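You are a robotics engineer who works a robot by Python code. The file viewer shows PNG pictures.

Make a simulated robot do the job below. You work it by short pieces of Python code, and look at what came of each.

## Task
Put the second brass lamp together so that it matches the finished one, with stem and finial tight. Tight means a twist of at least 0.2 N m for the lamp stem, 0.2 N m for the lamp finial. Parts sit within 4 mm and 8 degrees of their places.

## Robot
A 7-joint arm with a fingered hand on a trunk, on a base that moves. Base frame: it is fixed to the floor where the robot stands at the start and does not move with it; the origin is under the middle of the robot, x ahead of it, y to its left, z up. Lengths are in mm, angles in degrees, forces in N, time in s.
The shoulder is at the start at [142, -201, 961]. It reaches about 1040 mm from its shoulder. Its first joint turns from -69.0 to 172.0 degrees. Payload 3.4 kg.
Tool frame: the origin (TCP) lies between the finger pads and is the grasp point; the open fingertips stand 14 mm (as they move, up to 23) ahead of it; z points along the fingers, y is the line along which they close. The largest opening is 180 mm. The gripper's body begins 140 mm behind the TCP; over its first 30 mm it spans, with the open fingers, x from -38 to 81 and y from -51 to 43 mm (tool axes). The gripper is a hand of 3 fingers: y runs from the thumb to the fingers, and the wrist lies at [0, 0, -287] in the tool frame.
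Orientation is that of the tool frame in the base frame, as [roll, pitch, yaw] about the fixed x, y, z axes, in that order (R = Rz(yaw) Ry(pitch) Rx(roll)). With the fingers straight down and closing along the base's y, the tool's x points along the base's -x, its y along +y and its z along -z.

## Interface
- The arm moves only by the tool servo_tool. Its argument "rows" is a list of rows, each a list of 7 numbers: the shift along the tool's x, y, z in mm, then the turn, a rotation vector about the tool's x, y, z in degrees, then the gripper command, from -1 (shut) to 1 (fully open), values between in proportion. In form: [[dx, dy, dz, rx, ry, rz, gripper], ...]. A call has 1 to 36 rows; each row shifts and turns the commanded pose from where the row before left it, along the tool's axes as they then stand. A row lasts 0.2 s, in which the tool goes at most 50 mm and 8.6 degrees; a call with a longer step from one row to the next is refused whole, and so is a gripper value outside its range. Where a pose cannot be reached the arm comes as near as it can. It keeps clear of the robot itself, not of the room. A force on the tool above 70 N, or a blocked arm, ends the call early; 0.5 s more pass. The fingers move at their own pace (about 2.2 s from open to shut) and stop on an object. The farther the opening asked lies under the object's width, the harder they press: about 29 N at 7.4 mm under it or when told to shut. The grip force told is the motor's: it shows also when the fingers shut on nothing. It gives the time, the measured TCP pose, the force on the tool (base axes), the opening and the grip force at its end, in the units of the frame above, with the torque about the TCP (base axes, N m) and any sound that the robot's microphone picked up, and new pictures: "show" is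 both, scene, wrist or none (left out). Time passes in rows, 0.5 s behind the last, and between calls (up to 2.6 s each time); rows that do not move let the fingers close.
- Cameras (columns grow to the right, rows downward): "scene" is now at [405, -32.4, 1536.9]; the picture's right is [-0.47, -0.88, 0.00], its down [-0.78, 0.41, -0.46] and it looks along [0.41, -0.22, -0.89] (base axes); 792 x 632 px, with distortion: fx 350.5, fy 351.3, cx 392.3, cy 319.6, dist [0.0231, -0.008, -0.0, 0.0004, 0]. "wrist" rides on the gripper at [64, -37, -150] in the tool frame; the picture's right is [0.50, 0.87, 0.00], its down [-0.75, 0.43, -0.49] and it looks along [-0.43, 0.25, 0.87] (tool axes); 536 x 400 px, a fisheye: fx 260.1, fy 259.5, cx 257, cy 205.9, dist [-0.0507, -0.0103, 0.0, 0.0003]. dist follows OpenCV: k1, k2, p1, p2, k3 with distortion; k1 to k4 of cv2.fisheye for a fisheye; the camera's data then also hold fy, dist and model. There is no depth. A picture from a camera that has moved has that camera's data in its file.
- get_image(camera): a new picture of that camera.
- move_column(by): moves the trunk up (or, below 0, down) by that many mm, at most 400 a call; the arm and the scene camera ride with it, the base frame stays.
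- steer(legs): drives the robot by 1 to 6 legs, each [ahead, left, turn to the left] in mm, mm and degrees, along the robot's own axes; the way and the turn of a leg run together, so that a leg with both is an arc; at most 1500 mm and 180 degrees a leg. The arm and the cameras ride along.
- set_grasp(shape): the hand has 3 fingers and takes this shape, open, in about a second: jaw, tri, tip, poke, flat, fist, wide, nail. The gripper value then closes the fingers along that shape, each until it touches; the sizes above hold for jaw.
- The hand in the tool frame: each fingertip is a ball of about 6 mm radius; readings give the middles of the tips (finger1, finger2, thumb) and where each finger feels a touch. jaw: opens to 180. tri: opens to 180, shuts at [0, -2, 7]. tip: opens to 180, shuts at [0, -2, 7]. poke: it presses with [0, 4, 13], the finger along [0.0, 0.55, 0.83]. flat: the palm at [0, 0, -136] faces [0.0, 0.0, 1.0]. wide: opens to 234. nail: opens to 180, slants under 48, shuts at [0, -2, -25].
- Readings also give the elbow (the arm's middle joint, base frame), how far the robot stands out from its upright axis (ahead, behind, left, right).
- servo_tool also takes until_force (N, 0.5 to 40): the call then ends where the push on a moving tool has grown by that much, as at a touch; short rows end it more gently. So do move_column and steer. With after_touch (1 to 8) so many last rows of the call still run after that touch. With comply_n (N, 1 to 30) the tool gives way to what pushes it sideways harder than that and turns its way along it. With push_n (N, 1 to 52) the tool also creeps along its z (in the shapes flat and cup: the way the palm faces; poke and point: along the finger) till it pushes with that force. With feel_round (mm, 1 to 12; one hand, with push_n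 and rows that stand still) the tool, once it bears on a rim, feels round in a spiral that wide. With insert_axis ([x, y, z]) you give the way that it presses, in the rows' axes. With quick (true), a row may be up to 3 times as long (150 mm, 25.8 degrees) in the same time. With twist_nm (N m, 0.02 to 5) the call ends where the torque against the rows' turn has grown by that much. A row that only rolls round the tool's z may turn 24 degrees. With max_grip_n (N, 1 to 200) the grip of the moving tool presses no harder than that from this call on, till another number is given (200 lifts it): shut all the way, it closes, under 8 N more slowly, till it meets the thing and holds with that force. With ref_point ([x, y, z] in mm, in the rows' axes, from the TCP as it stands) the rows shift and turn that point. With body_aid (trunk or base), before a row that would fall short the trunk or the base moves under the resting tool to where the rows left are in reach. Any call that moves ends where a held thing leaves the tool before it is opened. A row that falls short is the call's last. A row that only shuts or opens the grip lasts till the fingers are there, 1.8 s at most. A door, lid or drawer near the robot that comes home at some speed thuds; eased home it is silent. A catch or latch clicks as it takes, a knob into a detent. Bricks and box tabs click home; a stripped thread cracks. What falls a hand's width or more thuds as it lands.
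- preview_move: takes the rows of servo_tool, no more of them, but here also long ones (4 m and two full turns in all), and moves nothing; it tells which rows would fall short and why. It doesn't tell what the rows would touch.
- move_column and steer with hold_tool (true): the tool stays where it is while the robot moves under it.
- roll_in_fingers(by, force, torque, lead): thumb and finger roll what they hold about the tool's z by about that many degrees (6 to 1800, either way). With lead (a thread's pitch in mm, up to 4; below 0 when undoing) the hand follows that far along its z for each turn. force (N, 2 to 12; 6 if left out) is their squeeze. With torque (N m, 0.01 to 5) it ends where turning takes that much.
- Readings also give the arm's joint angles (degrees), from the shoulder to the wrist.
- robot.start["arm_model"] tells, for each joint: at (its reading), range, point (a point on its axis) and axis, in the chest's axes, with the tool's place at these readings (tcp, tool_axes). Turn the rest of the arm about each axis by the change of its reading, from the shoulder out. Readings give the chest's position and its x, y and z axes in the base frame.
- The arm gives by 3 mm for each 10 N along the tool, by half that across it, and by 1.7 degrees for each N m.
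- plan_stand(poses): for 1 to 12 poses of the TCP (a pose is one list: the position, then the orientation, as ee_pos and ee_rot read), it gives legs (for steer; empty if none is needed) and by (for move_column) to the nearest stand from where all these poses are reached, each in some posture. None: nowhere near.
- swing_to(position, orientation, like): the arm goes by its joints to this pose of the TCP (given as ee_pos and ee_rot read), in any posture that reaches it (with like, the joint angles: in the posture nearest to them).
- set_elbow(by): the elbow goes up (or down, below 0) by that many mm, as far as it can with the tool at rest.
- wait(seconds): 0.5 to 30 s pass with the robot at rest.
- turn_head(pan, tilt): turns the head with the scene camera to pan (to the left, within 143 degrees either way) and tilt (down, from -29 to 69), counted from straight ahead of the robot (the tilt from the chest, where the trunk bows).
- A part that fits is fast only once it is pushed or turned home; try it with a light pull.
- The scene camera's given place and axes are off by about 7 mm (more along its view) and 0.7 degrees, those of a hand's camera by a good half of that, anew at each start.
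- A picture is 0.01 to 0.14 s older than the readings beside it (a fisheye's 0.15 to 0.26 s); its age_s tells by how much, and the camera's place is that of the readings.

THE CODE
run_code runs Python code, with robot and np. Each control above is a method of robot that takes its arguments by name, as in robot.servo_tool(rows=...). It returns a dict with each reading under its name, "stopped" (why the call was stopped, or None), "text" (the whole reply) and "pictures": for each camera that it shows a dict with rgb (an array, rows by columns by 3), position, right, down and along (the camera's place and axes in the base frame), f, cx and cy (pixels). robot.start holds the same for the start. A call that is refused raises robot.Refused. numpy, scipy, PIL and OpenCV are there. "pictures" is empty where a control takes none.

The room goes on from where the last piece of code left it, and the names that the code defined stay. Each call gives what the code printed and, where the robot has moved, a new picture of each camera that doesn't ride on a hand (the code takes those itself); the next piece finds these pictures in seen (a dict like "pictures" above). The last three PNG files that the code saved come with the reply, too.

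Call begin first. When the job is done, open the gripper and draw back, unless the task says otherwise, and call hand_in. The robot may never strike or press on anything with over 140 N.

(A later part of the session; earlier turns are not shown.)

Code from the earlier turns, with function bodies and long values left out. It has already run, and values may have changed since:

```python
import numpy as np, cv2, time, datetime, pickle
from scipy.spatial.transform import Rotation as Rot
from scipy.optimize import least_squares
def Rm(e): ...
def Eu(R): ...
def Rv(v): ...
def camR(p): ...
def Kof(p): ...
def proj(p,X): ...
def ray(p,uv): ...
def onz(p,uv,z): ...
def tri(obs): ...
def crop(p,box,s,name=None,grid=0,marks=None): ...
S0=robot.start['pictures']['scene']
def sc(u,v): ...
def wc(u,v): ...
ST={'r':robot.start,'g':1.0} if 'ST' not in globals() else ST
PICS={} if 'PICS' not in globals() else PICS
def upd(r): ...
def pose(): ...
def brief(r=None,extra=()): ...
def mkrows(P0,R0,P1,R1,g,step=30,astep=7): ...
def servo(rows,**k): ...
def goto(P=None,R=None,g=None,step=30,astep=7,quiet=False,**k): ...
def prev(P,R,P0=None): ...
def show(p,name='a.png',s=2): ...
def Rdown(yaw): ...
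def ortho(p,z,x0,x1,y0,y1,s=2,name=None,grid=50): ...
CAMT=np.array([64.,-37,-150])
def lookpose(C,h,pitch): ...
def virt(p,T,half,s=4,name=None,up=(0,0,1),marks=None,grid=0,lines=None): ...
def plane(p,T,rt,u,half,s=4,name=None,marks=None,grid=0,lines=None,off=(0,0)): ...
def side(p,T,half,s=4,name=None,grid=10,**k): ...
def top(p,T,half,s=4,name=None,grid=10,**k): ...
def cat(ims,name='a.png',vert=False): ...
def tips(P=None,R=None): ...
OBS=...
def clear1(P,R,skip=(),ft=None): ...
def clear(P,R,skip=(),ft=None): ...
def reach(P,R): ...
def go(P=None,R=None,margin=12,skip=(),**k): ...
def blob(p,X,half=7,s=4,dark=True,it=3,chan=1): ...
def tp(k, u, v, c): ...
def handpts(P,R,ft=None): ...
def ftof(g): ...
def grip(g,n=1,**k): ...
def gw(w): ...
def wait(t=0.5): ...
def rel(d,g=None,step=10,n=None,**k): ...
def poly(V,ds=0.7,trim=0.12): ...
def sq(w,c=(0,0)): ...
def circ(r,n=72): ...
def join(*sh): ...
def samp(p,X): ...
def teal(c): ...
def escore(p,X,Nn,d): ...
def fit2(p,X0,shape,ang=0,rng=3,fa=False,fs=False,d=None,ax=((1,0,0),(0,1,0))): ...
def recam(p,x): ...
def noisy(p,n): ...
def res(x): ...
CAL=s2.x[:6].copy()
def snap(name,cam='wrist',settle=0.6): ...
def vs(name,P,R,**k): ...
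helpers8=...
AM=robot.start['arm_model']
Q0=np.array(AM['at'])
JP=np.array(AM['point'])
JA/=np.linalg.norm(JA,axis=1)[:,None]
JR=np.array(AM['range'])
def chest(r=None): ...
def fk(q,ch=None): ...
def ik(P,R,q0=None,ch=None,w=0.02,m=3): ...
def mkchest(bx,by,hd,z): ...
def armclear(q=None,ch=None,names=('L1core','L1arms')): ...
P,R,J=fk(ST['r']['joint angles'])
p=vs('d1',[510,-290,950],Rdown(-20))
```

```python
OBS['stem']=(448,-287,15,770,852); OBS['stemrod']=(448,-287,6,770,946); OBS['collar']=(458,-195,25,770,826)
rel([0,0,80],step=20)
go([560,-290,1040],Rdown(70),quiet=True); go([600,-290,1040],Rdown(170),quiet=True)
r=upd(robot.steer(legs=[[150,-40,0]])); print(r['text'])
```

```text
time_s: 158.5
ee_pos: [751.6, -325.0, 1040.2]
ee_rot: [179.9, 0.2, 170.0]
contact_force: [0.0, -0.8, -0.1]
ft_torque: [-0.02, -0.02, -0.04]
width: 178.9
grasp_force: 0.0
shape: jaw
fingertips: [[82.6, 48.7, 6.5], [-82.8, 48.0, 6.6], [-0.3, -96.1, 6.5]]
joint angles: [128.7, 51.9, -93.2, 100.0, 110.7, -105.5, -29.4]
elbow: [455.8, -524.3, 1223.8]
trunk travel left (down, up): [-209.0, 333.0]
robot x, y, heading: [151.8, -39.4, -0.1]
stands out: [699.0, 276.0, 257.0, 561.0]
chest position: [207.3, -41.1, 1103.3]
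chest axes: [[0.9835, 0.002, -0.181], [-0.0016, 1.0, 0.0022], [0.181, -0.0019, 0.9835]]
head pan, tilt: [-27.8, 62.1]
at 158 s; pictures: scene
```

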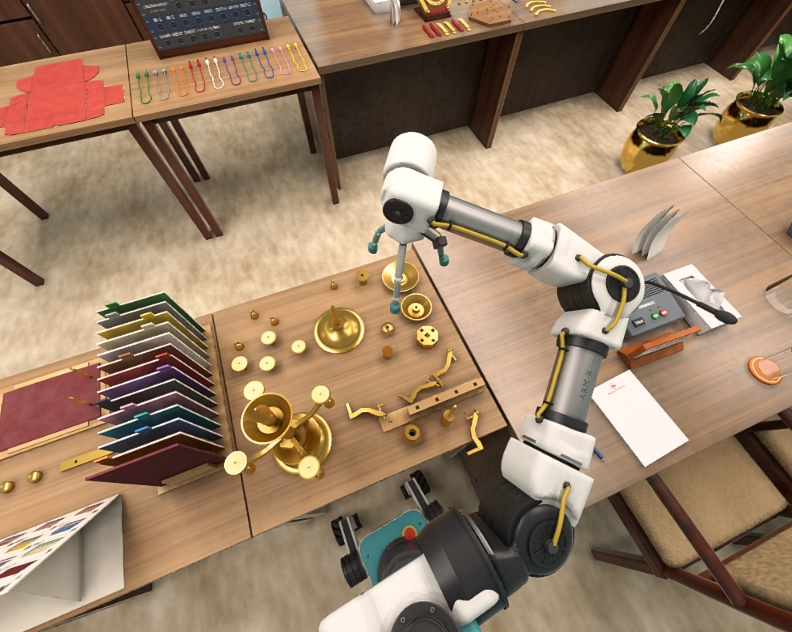

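```python
OBS['trumpet']=(935,-281,21,770,822)
PO=np.array([815,-148,924.])
def camat(C,yaw): R=Rdown(yaw); return np.array(C,float)-R@CAMT,R
P,R=camat([815,-148,1090],60); print(P); vs('p1',P+[0,0,40],R); vs('p1',P,R)
vs('p2',[800,-170,945],Rdown(150))
vs('p3',[800,-170,945],Rdown(240))
ims=[top(PICS[k],[815,-148,909],(25,25),9,grid=10) for k in ('p1','p2','p3')]
ims2=[top(PICS[k],[815,-148,785],(90,90),2.5,grid=20) for k in ('p1','p2','p3')]
cat([cat(ims,None),cat(ims2,None)],'a.png',True)
```

```text
[ 815.04 -221.93  940.  ]
at 172 s; pictures: scene, a.png
```

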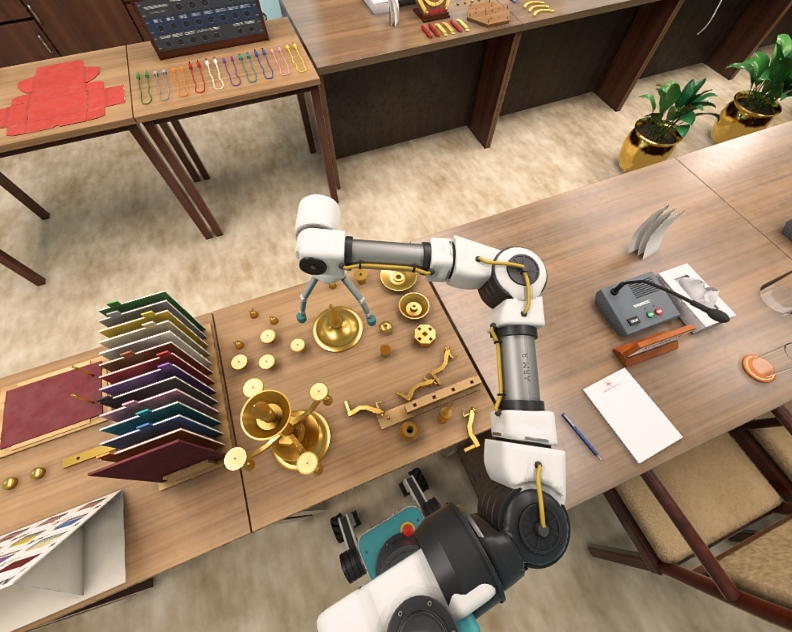

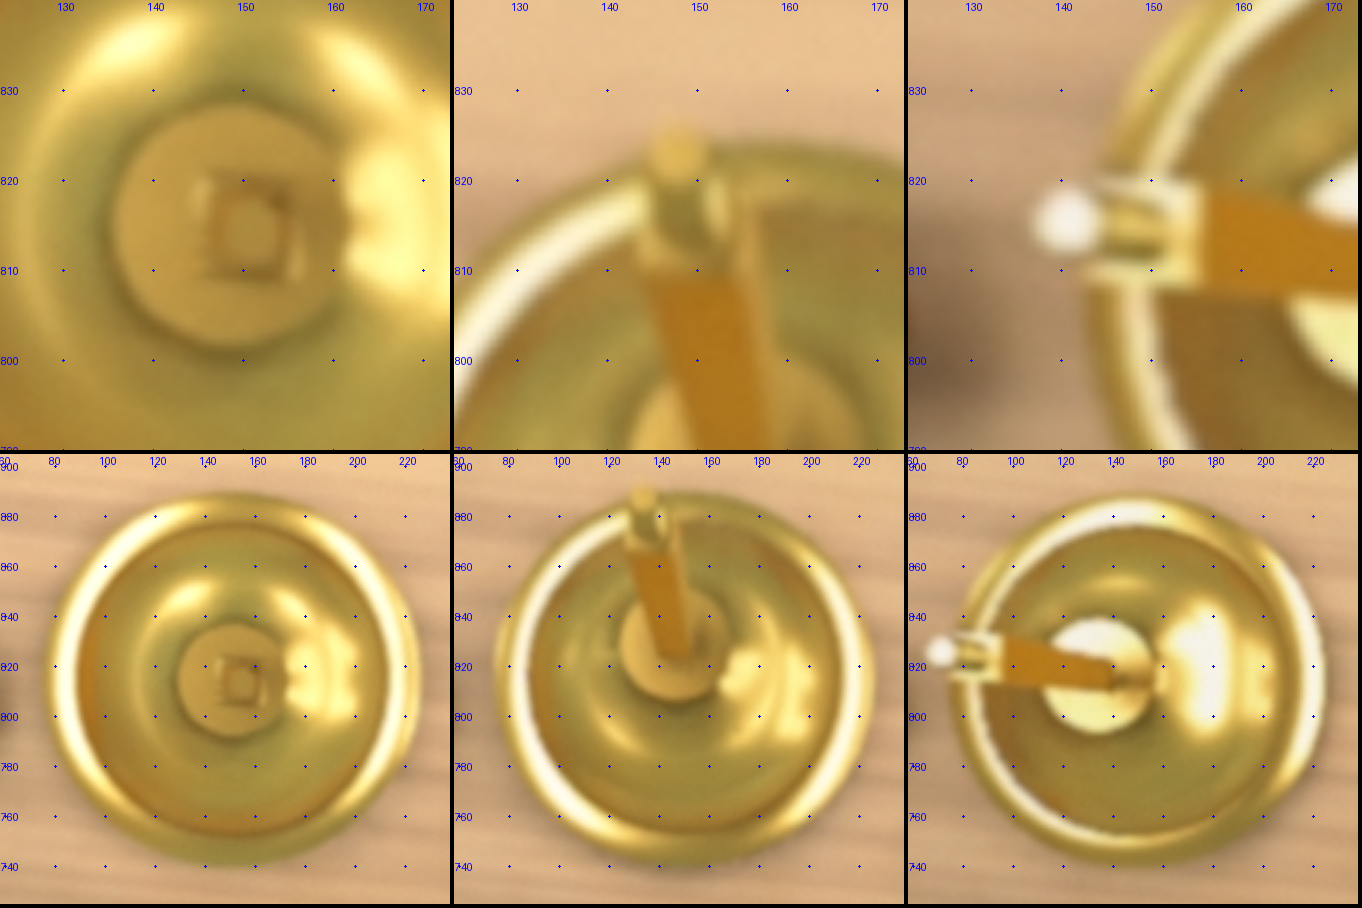

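```python
for k in ('p1','p2','p3'):
    print(k,fit2(PICS[k],[815,-149.5,783],circ(75,120),fs=True),fit2(PICS[k],[814.5,-149.7,909],sq(11.3),ang=-6,fa=True,fs=True,rng=1.5)[:3])
go([800,-200,975],Rdown(240),quiet=True)
go([820,-330,960],Rdown(240),quiet=True)
vs('q1',[850,-345,890],Rdown(240))
vs('q2',[850,-345,880],Rdown(140))
vs('q3',[840,-345,900],Rdown(50))
ims=[top(PICS[k],[850,-360,803],(120,140),1.9,grid=20) for k in ('q1','q2','q3')]
cat(ims,'a.png')
```

```text
p1 (array([ 814.43, -152.61,  783.  ]), np.float64(0.0), np.float64(-0.9330394942889841), np.float64(7.572218604882559), np.float64(1.0)) (array([ 814.56, -151.53,  909.  ]), np.float64(-7.012054020241909), np.float64(0.2953124505653178))
p2 (array([ 816.56, -152.73,  783.  ]), np.float64(0.0), np.float64(-1.6828122724194148), np.float64(7.746737798055013), np.float64(1.0)) (array([ 814.79, -148.7 ,  909.  ]), np.float64(-3.064769772015622), np.float64(-0.7215967563628618))
p3 (array([ 812.85, -149.63,  783.  ]), np.float64(0.0), np.float64(-0.2139247158255899), np.float64(7.263903758923212), np.float64(1.0)) (array([ 814.19, -149.68,  909.  ]), np.float64(-2.4929817779173478), np.float64(0.4311679121984404))
at 185 s; pictures: scene, a.png
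```

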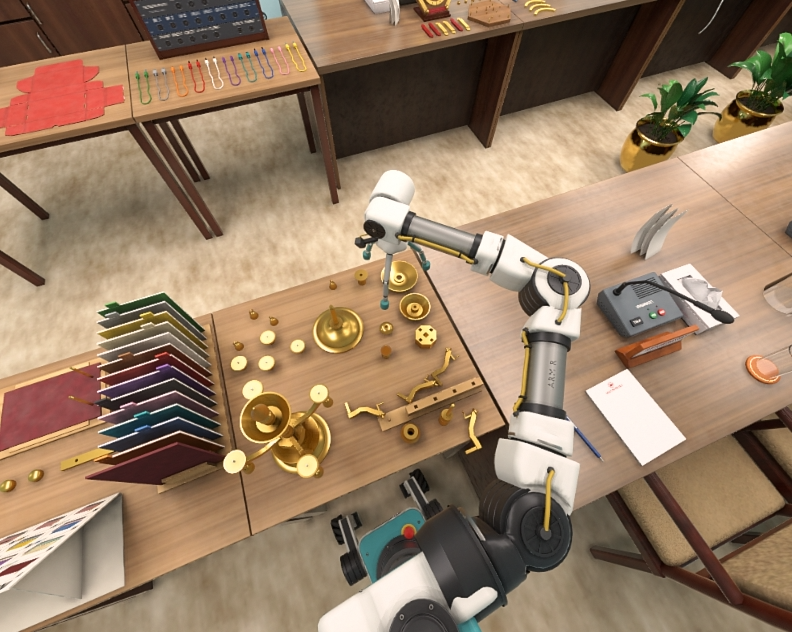

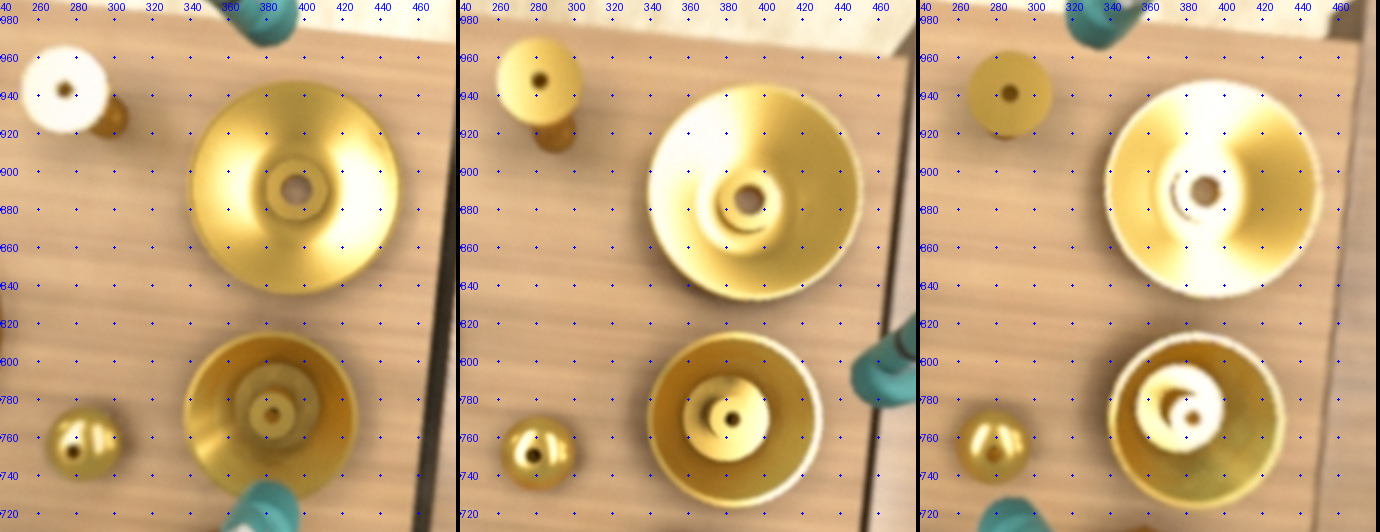

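```python
helpers9=r'''
def mv(keys,X,r,rng=4,it=2,shape=None,ang=0,fs=True,pr=True,name=''):
    X=np.array(X,float)
    for i in range(it):
        ob=[];gs=[]
        for k in keys:
            p=PICS[k]; X1,a,g,sc_,se=fit2(p,X,shape or circ(r),ang=ang,rng=rng if i==0 else 2.5,fs=fs)
            ob.append((p,proj(p,X1)[0])); gs.append(round(r+g,1))
        X,e=tri(ob)
    if pr: print(name,X,'err',e,'r',[float(g) for g in gs])
    return X
'''
open('h9.py','w').write(helpers9); exec(helpers9)
K=('q1','q2','q3')
PANR=mv(K,[890,-394,800],56.5,name='pan rim')
PANH=mv(K,[890,-393,792],8.3,name='pan hole')
BOWLR=mv(K,[769,-384,806],45,name='bowl rim')
BOWLH=mv(K,[769,-384,806],4.2,name='bowl hole')
TRU=mv(K,[932,-286,815],21,name='trumpet')
TRUH=mv(K,TRU,4.2,name='trumpet hole')
BALLH=mv(K,[752,-279,808],4.2,name='ball hole')
print('desk',tri([(PICS['q2'],proj(PICS['q2'],[850+140-57/1.9,-360+120-(908-460)/1.9,803])[0]),(PICS['q3'],proj(PICS['q3'],[850+140-42/1.9,-360+120-(1360-920)/1.9,803])[0])]))
cat([side(PICS['c9'],[890,-394,795],(70,35),5),side(PICS['c2'],[890,-394,795],(70,35),5)],'a.png')
```

```text
pan rim [ 890.56 -394.18  801.43] err [1.5, 1.6, 0.8] r [55.8, 55.6, 57.6]
pan hole [ 891.28 -395.11  791.62] err [1.1, 0.9, 0.3] r [8.7, 8.4, 8.2]
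bowl rim [ 770.55 -383.64  805.  ] err [0.8, 2.5, 1.4] r [43.0, 44.4, 43.9]
bowl hole [ 770.23 -383.43  802.06] err [1.2, 0.7, 0.5] r [4.1, 3.8, 3.4]
trumpet [ 934.88 -285.54  821.13] err [0.8, 0.7, 0.4] r [21.0, 20.8, 20.6]
trumpet hole [ 934.77 -285.68  821.6 ] err [0.8, 0.6, 0.4] r [3.5, 3.7, 4.0]
ball hole [ 751.65 -278.61  803.12] err [1.1, 1.2, 0.6] r [3.2, 3.9, 4.9]
desk (array([ 978.88, -490.82,  778.97]), [0.0, 0.0])
at 185 s; pictures: a.png
```

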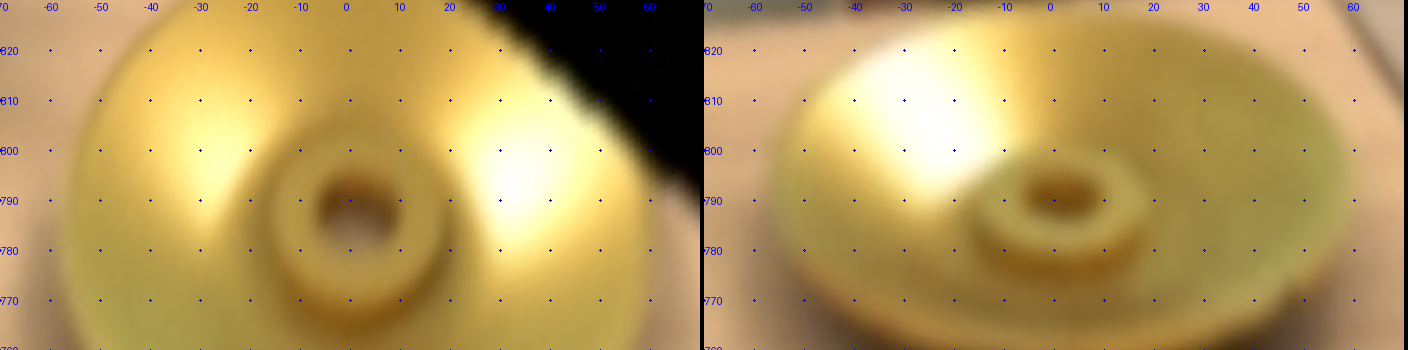

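```python
OBS['trumpet']=(935,-286,21,770,823); OBS['pan']=(891,-394.5,57,770,802); OBS['bowl']=(770,-384,45,770,808); OBS['ball']=(752,-279,20,770,810)
OBS['L2foot']=(814.5,-150,76,770,824); OBS['L2post']=(814.5,-150,9,770,926)
go([891,-394.5,860],Rdown(130),g=0.52)
wait(0.5); go([891,-394.5,830],Rdown(130),skip=('pan',))
p=snap('t'); P,R=pose(); print(P)
print(fit2(p,[891,-394.5,800],circ(57),fs=True),fit2(p,[891,-394.5,792],circ(8.5),fs=True))
print(clear(np.array([891,-394.5,802]),R,skip=('pan',)))
r=rel([891-P[0],-394.5-P[1],802.5-P[2]],step=4,until_force=3); brief(extra=('touch',))
show(snap('t'),'a.png')
```

```text
t 187.6 pos [890.6, -392.6, 859.6] rot [179.5, 0.5, 130.1] F [1.0, 0.0, 0.0] T [0.01, -0.02, -0.01] w 137.4 gf 0.0  
t 188.9 pos [891.1, -397.0, 831.2] rot [-179.7, 0.0, 130.0] F [1.0, 0.4, 0.4] T [-0.01, -0.01, 0.05] w 137.4 gf 0.1  
[ 891.  -397.4  829.2]
(array([ 890.67, -396.87,  800.  ]), np.float64(0.0), np.float64(-0.8487794209153248), np.float64(8.055963463253445), np.float64(1.0)) (array([ 890.79, -395.13,  792.  ]), np.float64(0.0), np.float64(0.0482773564053616), np.float64(8.879012942314148), np.float64(1.0))
(27.3, 'bowl')
t 191.6 pos [892.4, -393.0, 802.8] rot [-179.7, 0.0, 130.0] F [-0.2, -0.4, 1.1] T [0.02, 0.01, 0.01] w 137.4 gf 0.0   ('touch', None)
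at 192 s; pictures: scene, a.png
```

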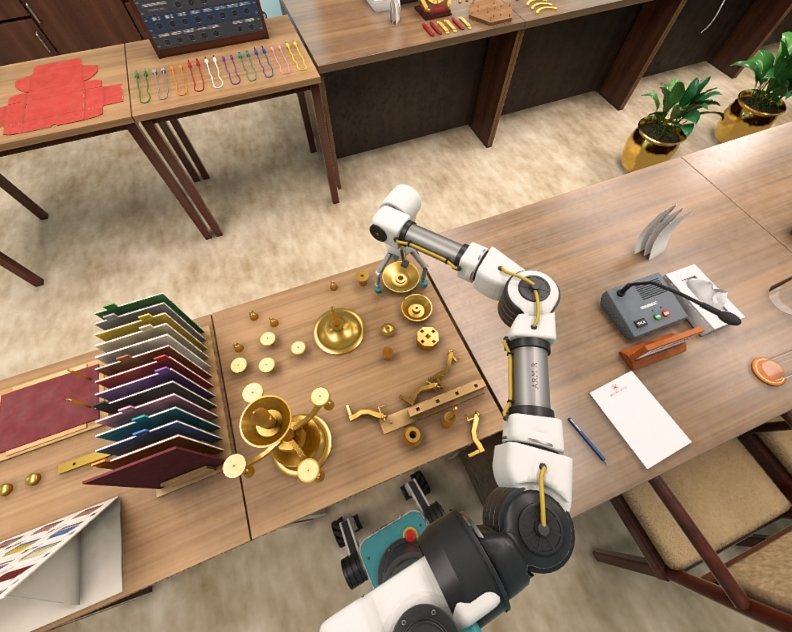

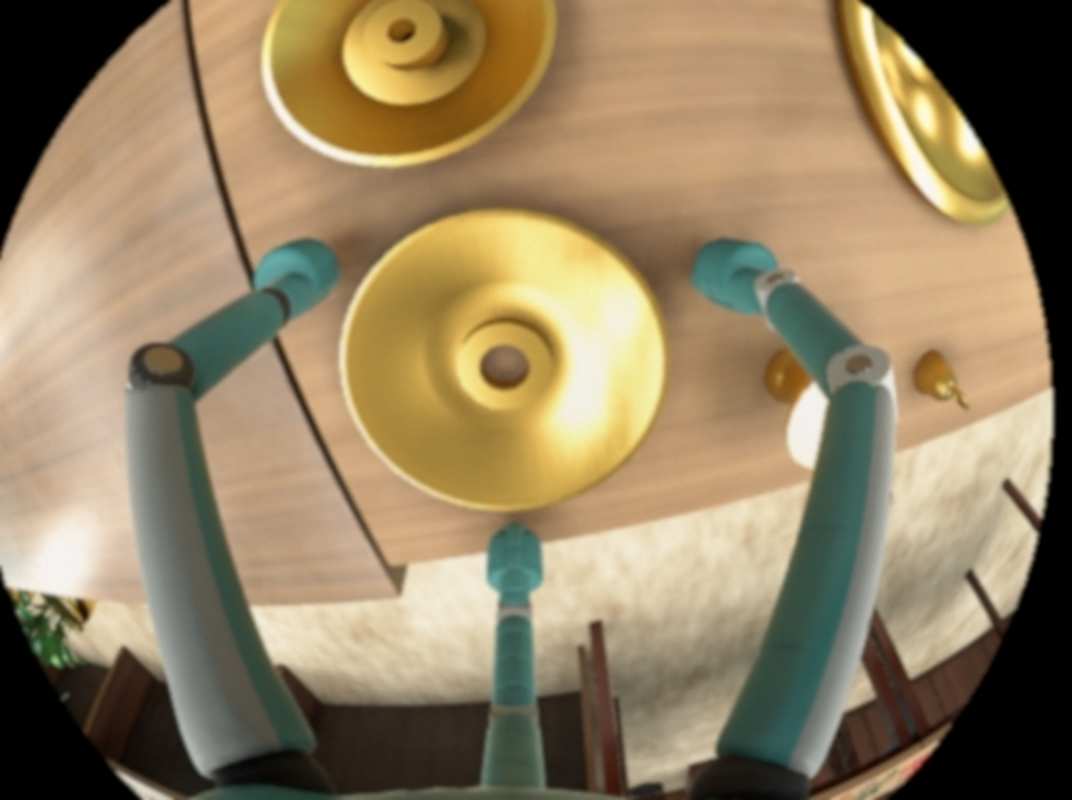

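```python
p=PICS['t']; P,R=pose()
X=fit2(p,[891,-395,792],circ(8.5),fs=True)[0]; X2=fit2(p,[891,-396,800],circ(57),fs=True)[0]; print(X-P,X2-P)
d=X-P; rel([d[0],d[1],-1],n=2)
r=grip(-1,1,max_grip_n=10); r=grip(-1,3); print(r['text'])
F0=wait(1)['contact_force']
rel([0,0,15],step=3); r=wait(1); brief(extra=('touch','fingertips'))
show(snap('t'),'a.png')
```

```text
[ -2.16  -3.73 -10.7 ] [-1.85 -5.63 -2.7 ]
time_s: 195.8
ee_pos: [889.2, -396.1, 802.7]
ee_rot: [-179.7, 0.1, 130.1]
contact_force: [-0.4, 0.0, -0.2]
mean force: [0.15, -0.12, 0.02]
ft_torque: [-0.04, -0.04, 0.03]
width: 105.1
grasp_force: 10.0
shape: jaw
fingertips: [[51.1, 31.0, 6.3], [-53.3, 31.0, 7.0], [-0.5, -58.5, 6.9]]
touch: [[47.3, 28.0, 7.5], [-49.7, 28.7, 7.4], [0.4, -54.5, 6.7]]
joint angles: [104.2, 43.1, -96.7, 72.8, 93.4, -87.0, -10.5]
elbow: [531.6, -478.6, 1116.2]
joints allow a turn about the tool's z of: [180.0, -160.0]
trunk travel left (down, up): [-205.0, 337.0]
robot x, y, heading: [151.8, -39.6, -0.1]
stands out: [823.0, 276.0, 257.0, 519.0]
chest position: [210.1, -44.1, 1099.0]
chest axes: [[0.9823, 0.0025, -0.1871], [-0.0016, 1.0, 0.0048], [0.1871, -0.0044, 0.9823]]
head pan, tilt: [-27.8, 62.1]
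t 199.4 pos [889.7, -396.1, 817.3] rot [-179.7, 0.0, 130.0] F [-0.2, -0.1, -3.3] T [-0.02, -0.01, 0.02] w 105.0 gf 10.1   ('touch', [[47.9, 28.0, 6.6], [-49.4, 28.7, 7.2], [-0.4, -55.3, 7.5]]) ('fingertips', [[51.1, 31.0, 6.3], [-53.3, 31.0, 7.0], [-0.5, -58.5, 6.9]])
at 200 s; pictures: scene, a.png
```

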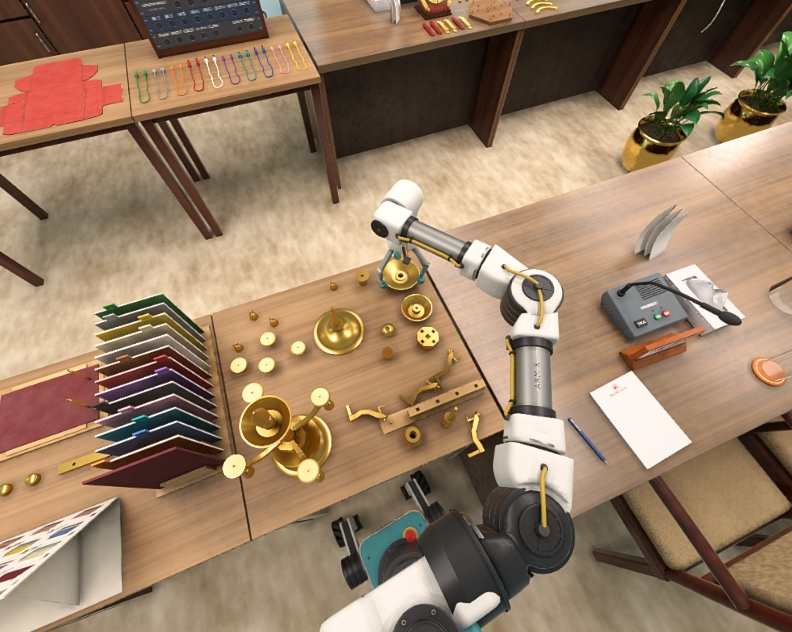

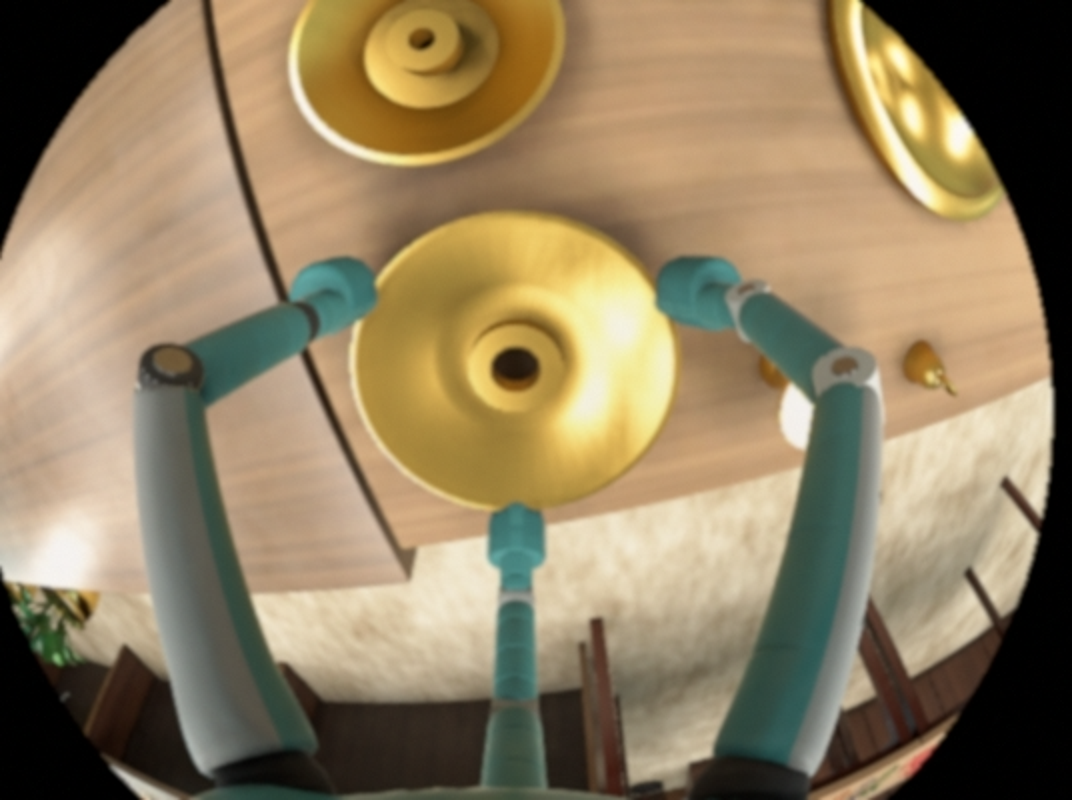

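```python
ks=['c%d'%i for i in ()]+['p1','p2','p3','q1','q2','q3','t','d1']
ps=np.array([PICS[k]['tcp'][1].T@(PICS[k]['position']-PICS[k]['tcp'][0]) for k in ks]); print(ps.mean(0),ps.std(0))
Rs=Rot.from_matrix([PICS[k]['tcp'][1].T@camR(PICS[k]) for k in ks]); print(np.degrees((Rs*Rs.mean().inv()).magnitude()))
TC_P=ps.mean(0); TC_R=Rs.mean().as_matrix()
helpers10=r'''
def tcam(p):
    q=dict(p); q['position']=TC_P; q['right'],q['down'],q['along']=TC_R.T; return q
def ttop(p,z,half=(25,25),s=8,name=None,c=(0,0),**k):
    """view of the tool plane z; picture right is tool x, picture down is tool y"""
    return plane(tcam(p),[c[0],c[1],z],[1,0,0],[0,-1,0],half,s,name,grid=k.pop('grid',10),off=(c[0],-c[1]),**k)
def fine(P,R=None,tol=0.7,n=3,step=10,**k):
    for i in range(n):
        goto(P,R,step=step,quiet=True,**k); wait(0.5)
        if np.linalg.norm(pose()[0]-P)<tol: break
'''
open('h10.py','w').write('TC_P=np.array(%s)\nTC_R=np.array(%s)\n'%(TC_P.tolist(),TC_R.tolist())+helpers10); exec(helpers10)
q=tcam(PICS['t'])
print(fit2(q,[0,0,10.7],circ(8.5),fs=True)); print(fit2(q,[0,0,10.7],circ(16.5),fs=True))
for z in (2,4,6): print(z,fit2(q,[0,0,z],circ(57),fs=True))
del OBS['pan']
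go([889,-396,975],Rdown(130),quiet=True)
go([814.5,-150,975],Rdown(130)); wait(.5)
go([814.5,-150,957],Rdown(130),skip=('L2post',)); p=snap('t'); brief(extra=('touch',))
show(p,'a.png')
```

```text
[  65.61  -37.17 -152.58] [0.92 1.   0.55]
[0.26 0.13 0.12 0.08 0.16 0.14 0.1  0.16]
(array([ 0.6 ,  0.05, 10.7 ]), np.float64(0.0), np.float64(-0.0922930176718969), np.float64(10.796342889467875), np.float64(1.0))
(array([ 0.53,  0.18, 10.7 ]), np.float64(0.0), np.float64(0.053025760334129424), np.float64(7.176534877883063), np.float64(1.0))
2 (array([-0.49, -1.07,  2.  ]), np.float64(0.0), np.float64(-1.416927540284798), np.float64(7.6885618633694115), np.float64(0.9166666666666666))
4 (array([-1.33, -0.65,  4.  ]), np.float64(0.0), np.float64(-0.7299493187622059), np.float64(7.682498037815094), np.float64(0.9166666666666666))
6 (array([-2.17, -0.17,  6.  ]), np.float64(0.0), np.float64(-0.007220382620317206), np.float64(7.676214098930359), np.float64(0.9166666666666666))
t 204.2 pos [816.7, -148.0, 975.9] rot [179.9, -0.3, 130.0] F [0.8, -0.4, -3.1] T [-0.01, -0.01, -0.01] w 105.0 gf 9.7  
t 205.6 pos [814.2, -149.4, 957.3] rot [179.7, 0.0, 129.5] F [0.1, 0.3, -3.9] T [0.0, 0.05, 0.02] w 105.0 gf 9.7  
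t 206.2 pos [814.4, -149.9, 957.2] rot [179.7, 0.0, 129.5] F [0.1, 0.8, -4.3] T [-0.01, 0.04, -0.01] w 105.0 gf 9.8   ('touch', [[48.4, 27.9, 7.8], [-48.2, 29.5, 6.9], [-0.4, -54.8, 7.6]])
at 206 s; pictures: scene, a.png
```

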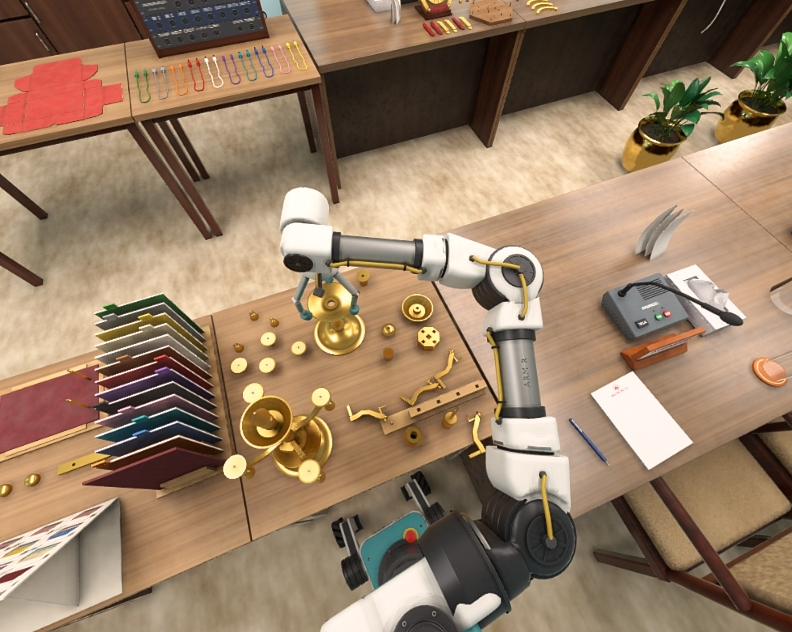

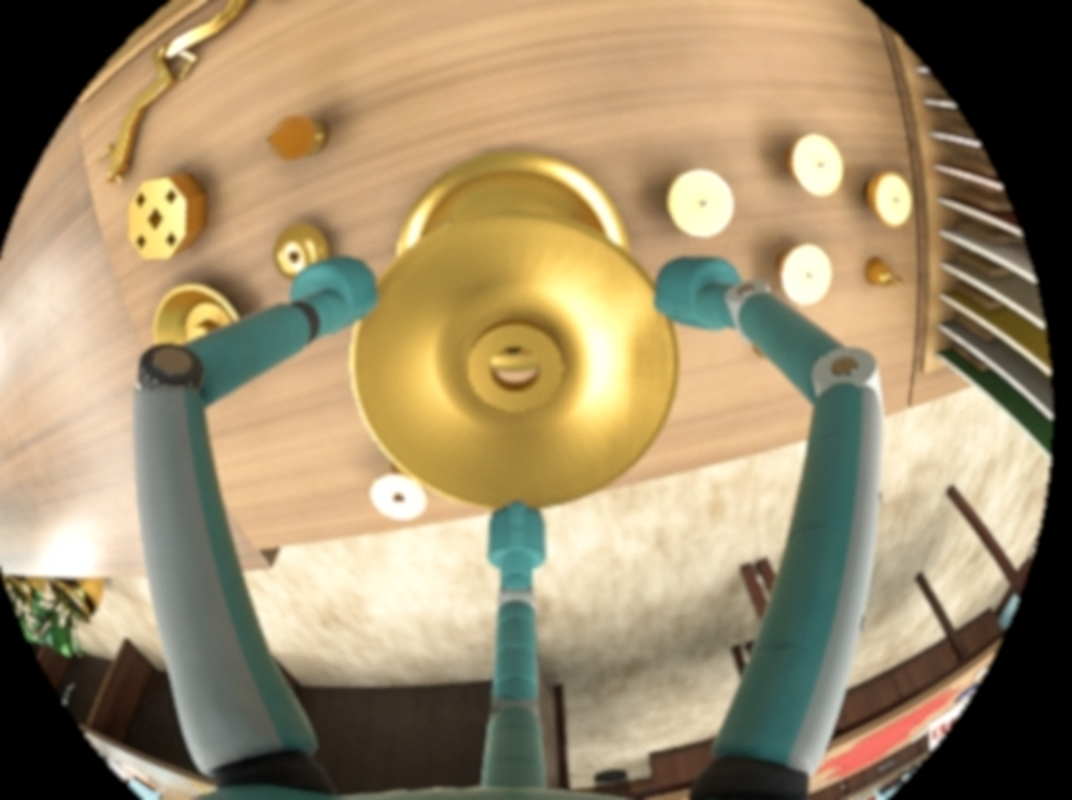

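```python
TC_P=CAMT+CAL[:3]
r=rel([0,0,-22],step=2,until_force=2); brief()
p=snap('t'); brief(); P,R=pose()
ttop(p,P[2]-924,(20,20),14,'a.png',grid=5)
print(P[2]-924,fit2(tcam(p),[0,0,10.7],circ(8.5),fs=True))
```

```text
t 208.9 pos [814.4, -149.1, 936.0] rot [179.7, 0.0, 129.5] F [-0.5, -0.8, -3.9] T [0.02, 0.01, 0.0] w 105.2 gf 9.6  
t 209.5 pos [814.3, -149.2, 935.8] rot [179.7, 0.0, 129.5] F [0.0, 0.4, -3.1] T [0.02, 0.04, -0.02] w 105.2 gf 9.4  
11.799999999999955 (array([ 0.29, -0.41, 10.7 ]), np.float64(0.0), np.float64(0.15785883763665304), np.float64(8.184237268235949), np.float64(1.0))
at 210 s; pictures: scene, a.png
```

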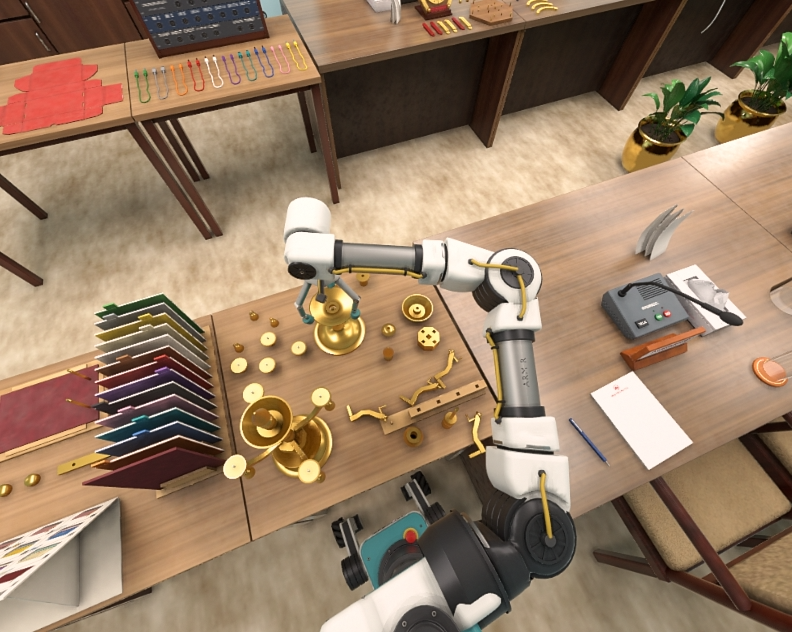

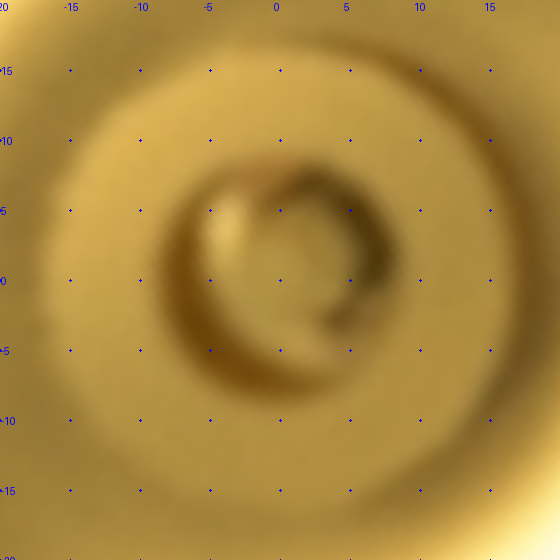

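```python
r=rel([0,0,-15],step=1,until_force=2.5); brief()
p=snap('t'); brief(extra=('mean force',)); P,R=pose()
ttop(p,10.7,(25,25),11,'a.png',grid=5)
```

```text
t 213.0 pos [814.2, -149.6, 920.4] rot [179.8, 0.0, 129.5] F [-0.8, 0.2, -3.3] T [0.04, 0.01, -0.03] w 105.2 gf 10.2  
t 213.6 pos [814.3, -149.6, 920.2] rot [179.8, 0.0, 129.5] F [-1.3, 0.3, -3.9] T [0.02, 0.08, 0.03] w 105.2 gf 10.0   ('mean force', [-1.14, 0.49, -3.0])
at 214 s; pictures: scene, a.png
```

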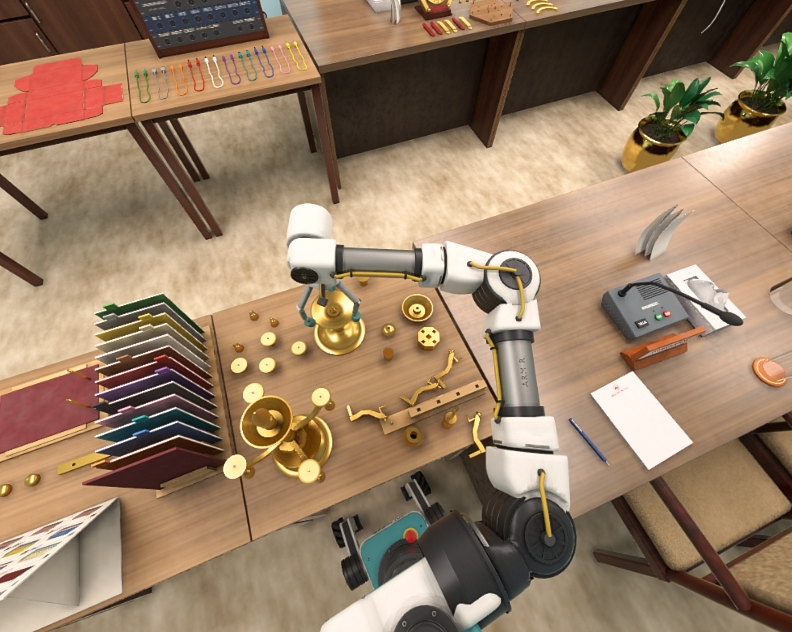

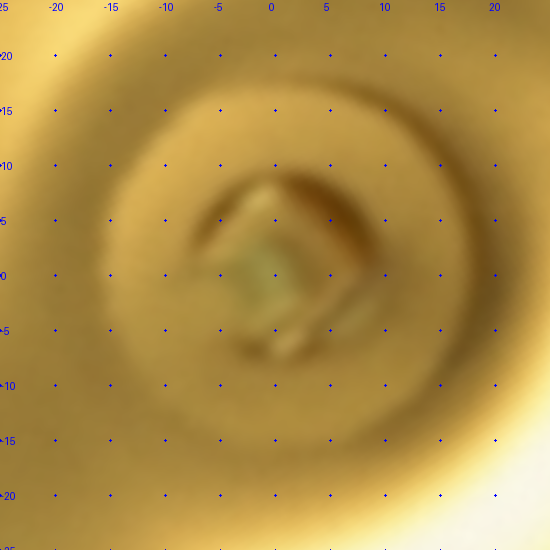

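```python
rel([-0.9,0.4,0],n=1)
r=rel([0,0,-35],step=3,until_force=3); r=wait(.6); brief(extra=('mean force',))
r=rel([0,0,-30],step=3,until_force=3); brief(); r=wait(.6); brief(extra=('mean force',))
r=rel([0,0,-20],step=1,until_force=3); brief(); r=wait(.6); brief(extra=('mean force','touch'))
show(snap('t'),'a.png')
```

```text
t 217.4 pos [814.4, -149.6, 886.3] rot [179.7, 0.0, 129.5] F [0.3, -0.1, -2.4] T [0.02, 0.0, -0.01] w 104.9 gf 9.9   ('mean force', [-0.12, 0.17, -3.1])
t 220.1 pos [813.1, -149.9, 857.9] rot [179.7, 0.0, 129.5] F [0.1, -0.1, -4.1] T [-0.02, 0.01, -0.03] w 104.9 gf 10.0  
t 220.7 pos [813.4, -150.2, 857.7] rot [179.7, 0.0, 129.5] F [0.1, -0.4, -4.9] T [-0.02, -0.01, 0.01] w 105.0 gf 10.3   ('mean force', [-0.1, -0.31, -3.64])
t 222.4 pos [813.9, -149.1, 853.7] rot [179.8, 0.0, 129.5] F [-0.2, 0.5, -0.6] T [0.0, 0.04, -0.04] w 104.9 gf 10.2 STOP: stopped in row 6: the force on the tool changed by as much as was asked; the commanded pose now lies on the row's line, as far along as the tool got
t 223.0 pos [813.5, -149.3, 853.8] rot [179.8, 0.1, 129.5] F [0.5, -0.2, -2.2] T [-0.02, -0.01, 0.04] w 104.9 gf 9.7   ('mean force', [0.31, 0.56, -0.81]) ('touch', [[47.8, 27.7, 7.4], [-48.9, 29.4, 7.1], [-0.2, -56.4, 7.1]])
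at 224 s; pictures: scene, a.png
```

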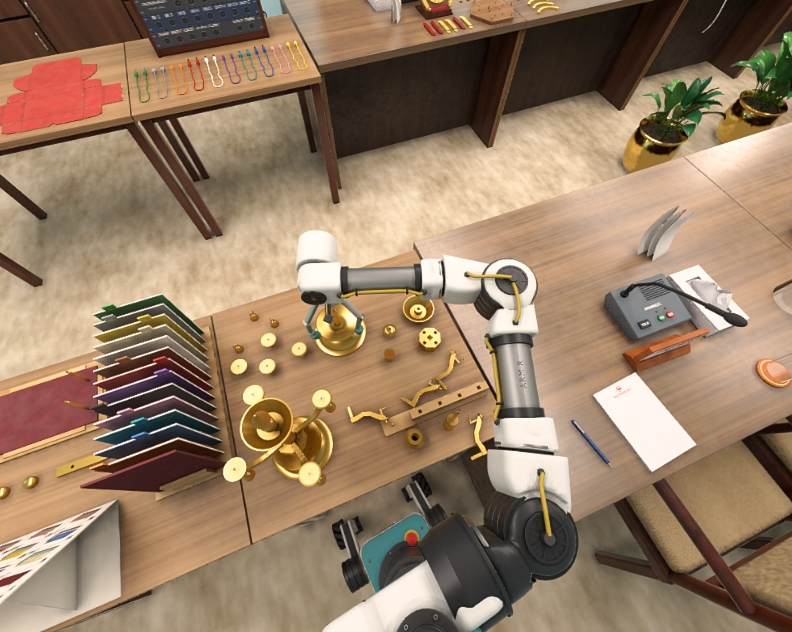

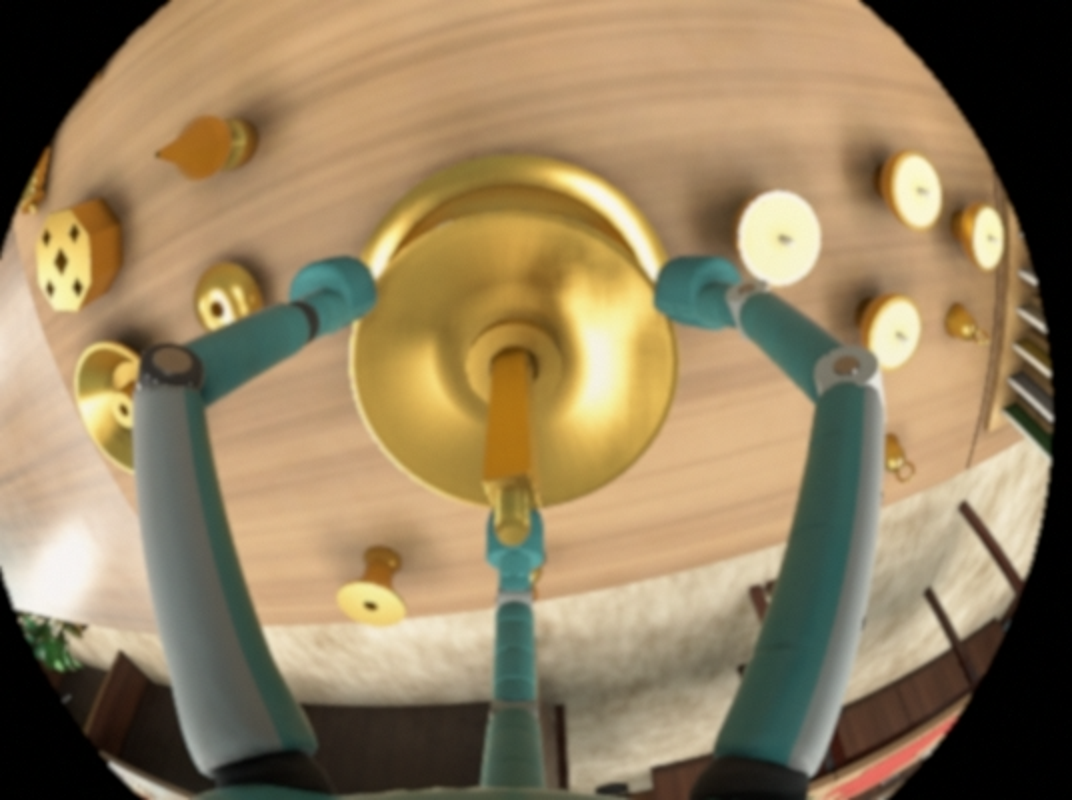

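```python
for z in (822,830): mv(('p1','p2','p3'),[814.5,-150,z],19.5,name='base top',rng=5)
mv(('c4','c5','d1','v3','v6'),[458,-195,820],8.5,name='collar hole',rng=5)
mv(('c4','c5','d1','v3','v6'),[458,-195,820],17,name='collar top',rng=5)
print(fit2(tcam(PICS['t']),[0,0,10.7],circ(16.5),fs=True))
r=rel([0,0,-3],step=.5,until_force=4); brief(); r=wait(.6); brief(extra=('mean force','touch'))
```

```text
base top [ 814.33 -150.02  829.5 ] err [0.5, 0.2, 0.3] r [18.8, 19.1, 19.4]
base top [ 814.34 -150.02  829.48] err [0.6, 0.2, 0.3] r [18.8, 19.1, 19.4]
collar hole [ 455.61 -194.54  821.73] err [0.5, 1.1, 0.9, 0.5, 0.4] r [8.3, 8.6, 8.4, 8.3, 8.2]
collar top [ 455.88 -194.15  820.95] err [1.8, 3.0, 0.2, 0.6, 0.7] r [18.1, 16.3, 17.9, 18.0, 18.0]
(array([ 0.5 , -0.86, 10.7 ]), np.float64(0.0), np.float64(-0.05299106366416234), np.float64(5.856163220273124), np.float64(1.0))
t 225.8 pos [813.7, -149.4, 853.4] rot [180.0, 0.2, 129.4] F [0.2, 1.8, 0.5] T [-0.04, 0.01, -0.06] w 104.9 gf 9.7 STOP: stopped in row 6: the force on the tool changed by as much as was asked; the commanded pose now lies on the row's line, as far along as the tool got
t 226.4 pos [813.8, -149.5, 853.5] rot [179.8, 0.0, 129.5] F [-0.7, 1.1, 0.0] T [-0.04, 0.03, 0.01] w 105.0 gf 10.0   ('mean force', [-0.48, 0.73, 0.16]) ('touch', [[48.4, 28.2, 6.8], [-48.8, 29.3, 6.5], [0.3, -56.0, 7.8]])
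at 226 s; pictures: scene
```

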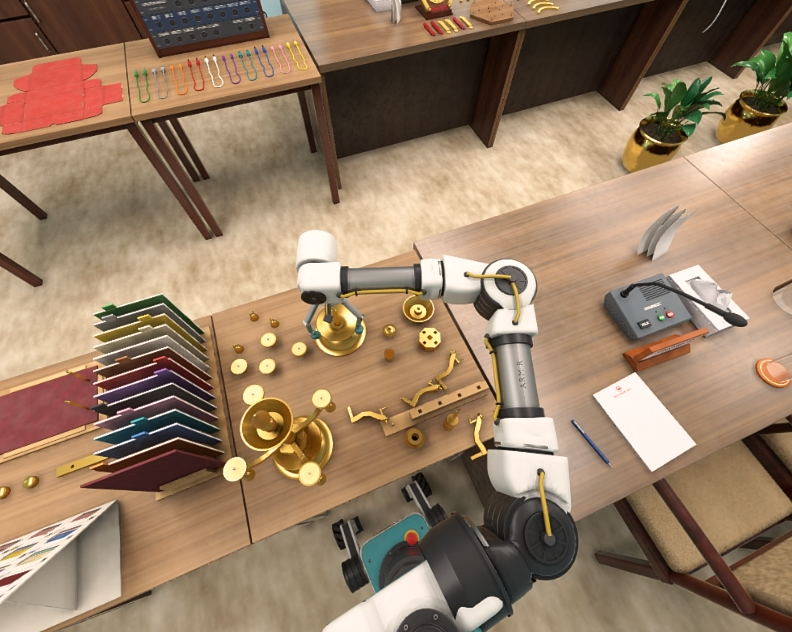

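```python
grip(0.5,2); 
rel([0,0,110],step=15); p=snap('pan_on'); 
print(fit2(p,[814.3,-150,842],circ(16.5),fs=True),fit2(p,[814.3,-150,850],circ(56),fs=True))
OBS['L2pan']=(814.3,-150,58,830,853); OBS['collar']=(455.7,-194.4,25,770,823)
go([814,-150,1000],Rdown(160),quiet=True)
r=upd(robot.move_column(by=90)); brief(extra=('chest position',))
go([620,-200,1000],Rdown(160),quiet=True)
for P in ([456,-194,1000],[456,-194,807]): print(reach(P,Rdown(160)))
for cz in (1100,1190,1280):
    q,e=ik(np.array([456,-194,807]),Rdown(160),ch=mkchest(151,-39,0,cz)); print(cz,q,e)
```

```text
(array([ 813.27, -149.99,  842.  ]), np.float64(0.0), np.float64(0.1770592239885608), np.float64(5.616192923651801), np.float64(1.0)) (array([ 813.24, -151.06,  850.  ]), np.float64(0.0), np.float64(0.21954282640239473), np.float64(7.832170678509606), np.float64(1.0))
t 234.3 pos [814.2, -150.3, 1089.6] rot [-179.8, 0.2, 160.1] F [-0.6, -0.6, 0.0] T [0.0, 0.01, 0.0] w 132.2 gf 0.0   ('chest position', [177.9, -42.9, 1188.4])
(False, 'would fall short: row 3, 4, 5 (row 3: joint 4 at its end (1 is at the shoulder); short by 10.0 mm and 0.0 degrees; another posture of the arm reaches the last pose; with body_aid the robot looks for a place from which the rows are in reach)')
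(False, 'would fall short: row 4, 5, 6, 7 (row 4: joint 4 at its end (1 is at the shoulder); short by 33.0 mm and 0.0 degrees; another posture of the arm reaches the last pose; with body_aid the robot looks for a place from which the rows are in reach)')
1100 [ 153.13   20.43 -144.    141.    134.44  -47.46   -1.75] 64.25796288476681
1190 [  43.68   47.63  -57.71  141.     76.17 -112.     13.98] 38.62863281350806
1280 [  12.43   41.11  -47.68  141.     40.64 -112.     -1.87] 4.571125262643177
at 237 s; pictures: scene
```

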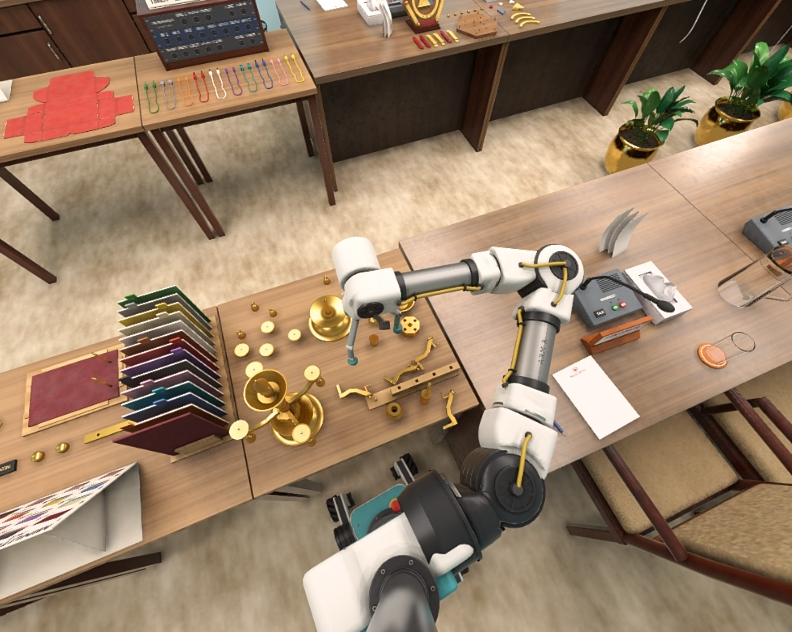

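```python
r=upd(robot.steer(legs=[[-150,10,0]])); brief(extra=('robot x, y, heading',))
CO=np.array([455.7,-194.4,0])
grip(gw(66),2)
go(CO+[0,0,1000],Rdown(160),quiet=True)
print(clear(CO+[0,0,807],Rdown(160),skip=('collar','rackA')), clear(CO+[0,0,807],Rdown(160),skip=('collar',)))
go(CO+[0,0,860],Rdown(160),margin=8); p=snap('t')
print(fit2(p,CO+[0,0,821.5],circ(8.4),fs=True)); print(pose()[0],p['position']-pose()[1]@TC_P)
show(p,'a.png')
```

```text
t 238.9 pos [473.1, -192.1, 1000.1] rot [-179.9, 0.0, 160.2] F [-0.1, 0.2, -0.4] T [0.01, -0.01, -0.01] w 132.2 gf 0.0   ('robot x, y, heading', [1.3, -28.9, -0.1])
(13.8, 'stem') (13.8, 'stem')
t 242.9 pos [456.8, -195.3, 859.7] rot [179.7, 0.0, 159.6] F [-0.1, -0.7, -0.3] T [0.05, -0.05, 0.0] w 65.2 gf 0.0  
(array([ 453.23, -194.14,  821.5 ]), np.float64(0.0), np.float64(0.2899332963612858), np.float64(9.282317201296488), np.float64(1.0))
[ 456.8 -195.3  859.5] [ 455.16 -193.89  861.  ]
at 243 s; pictures: scene, a.png
```

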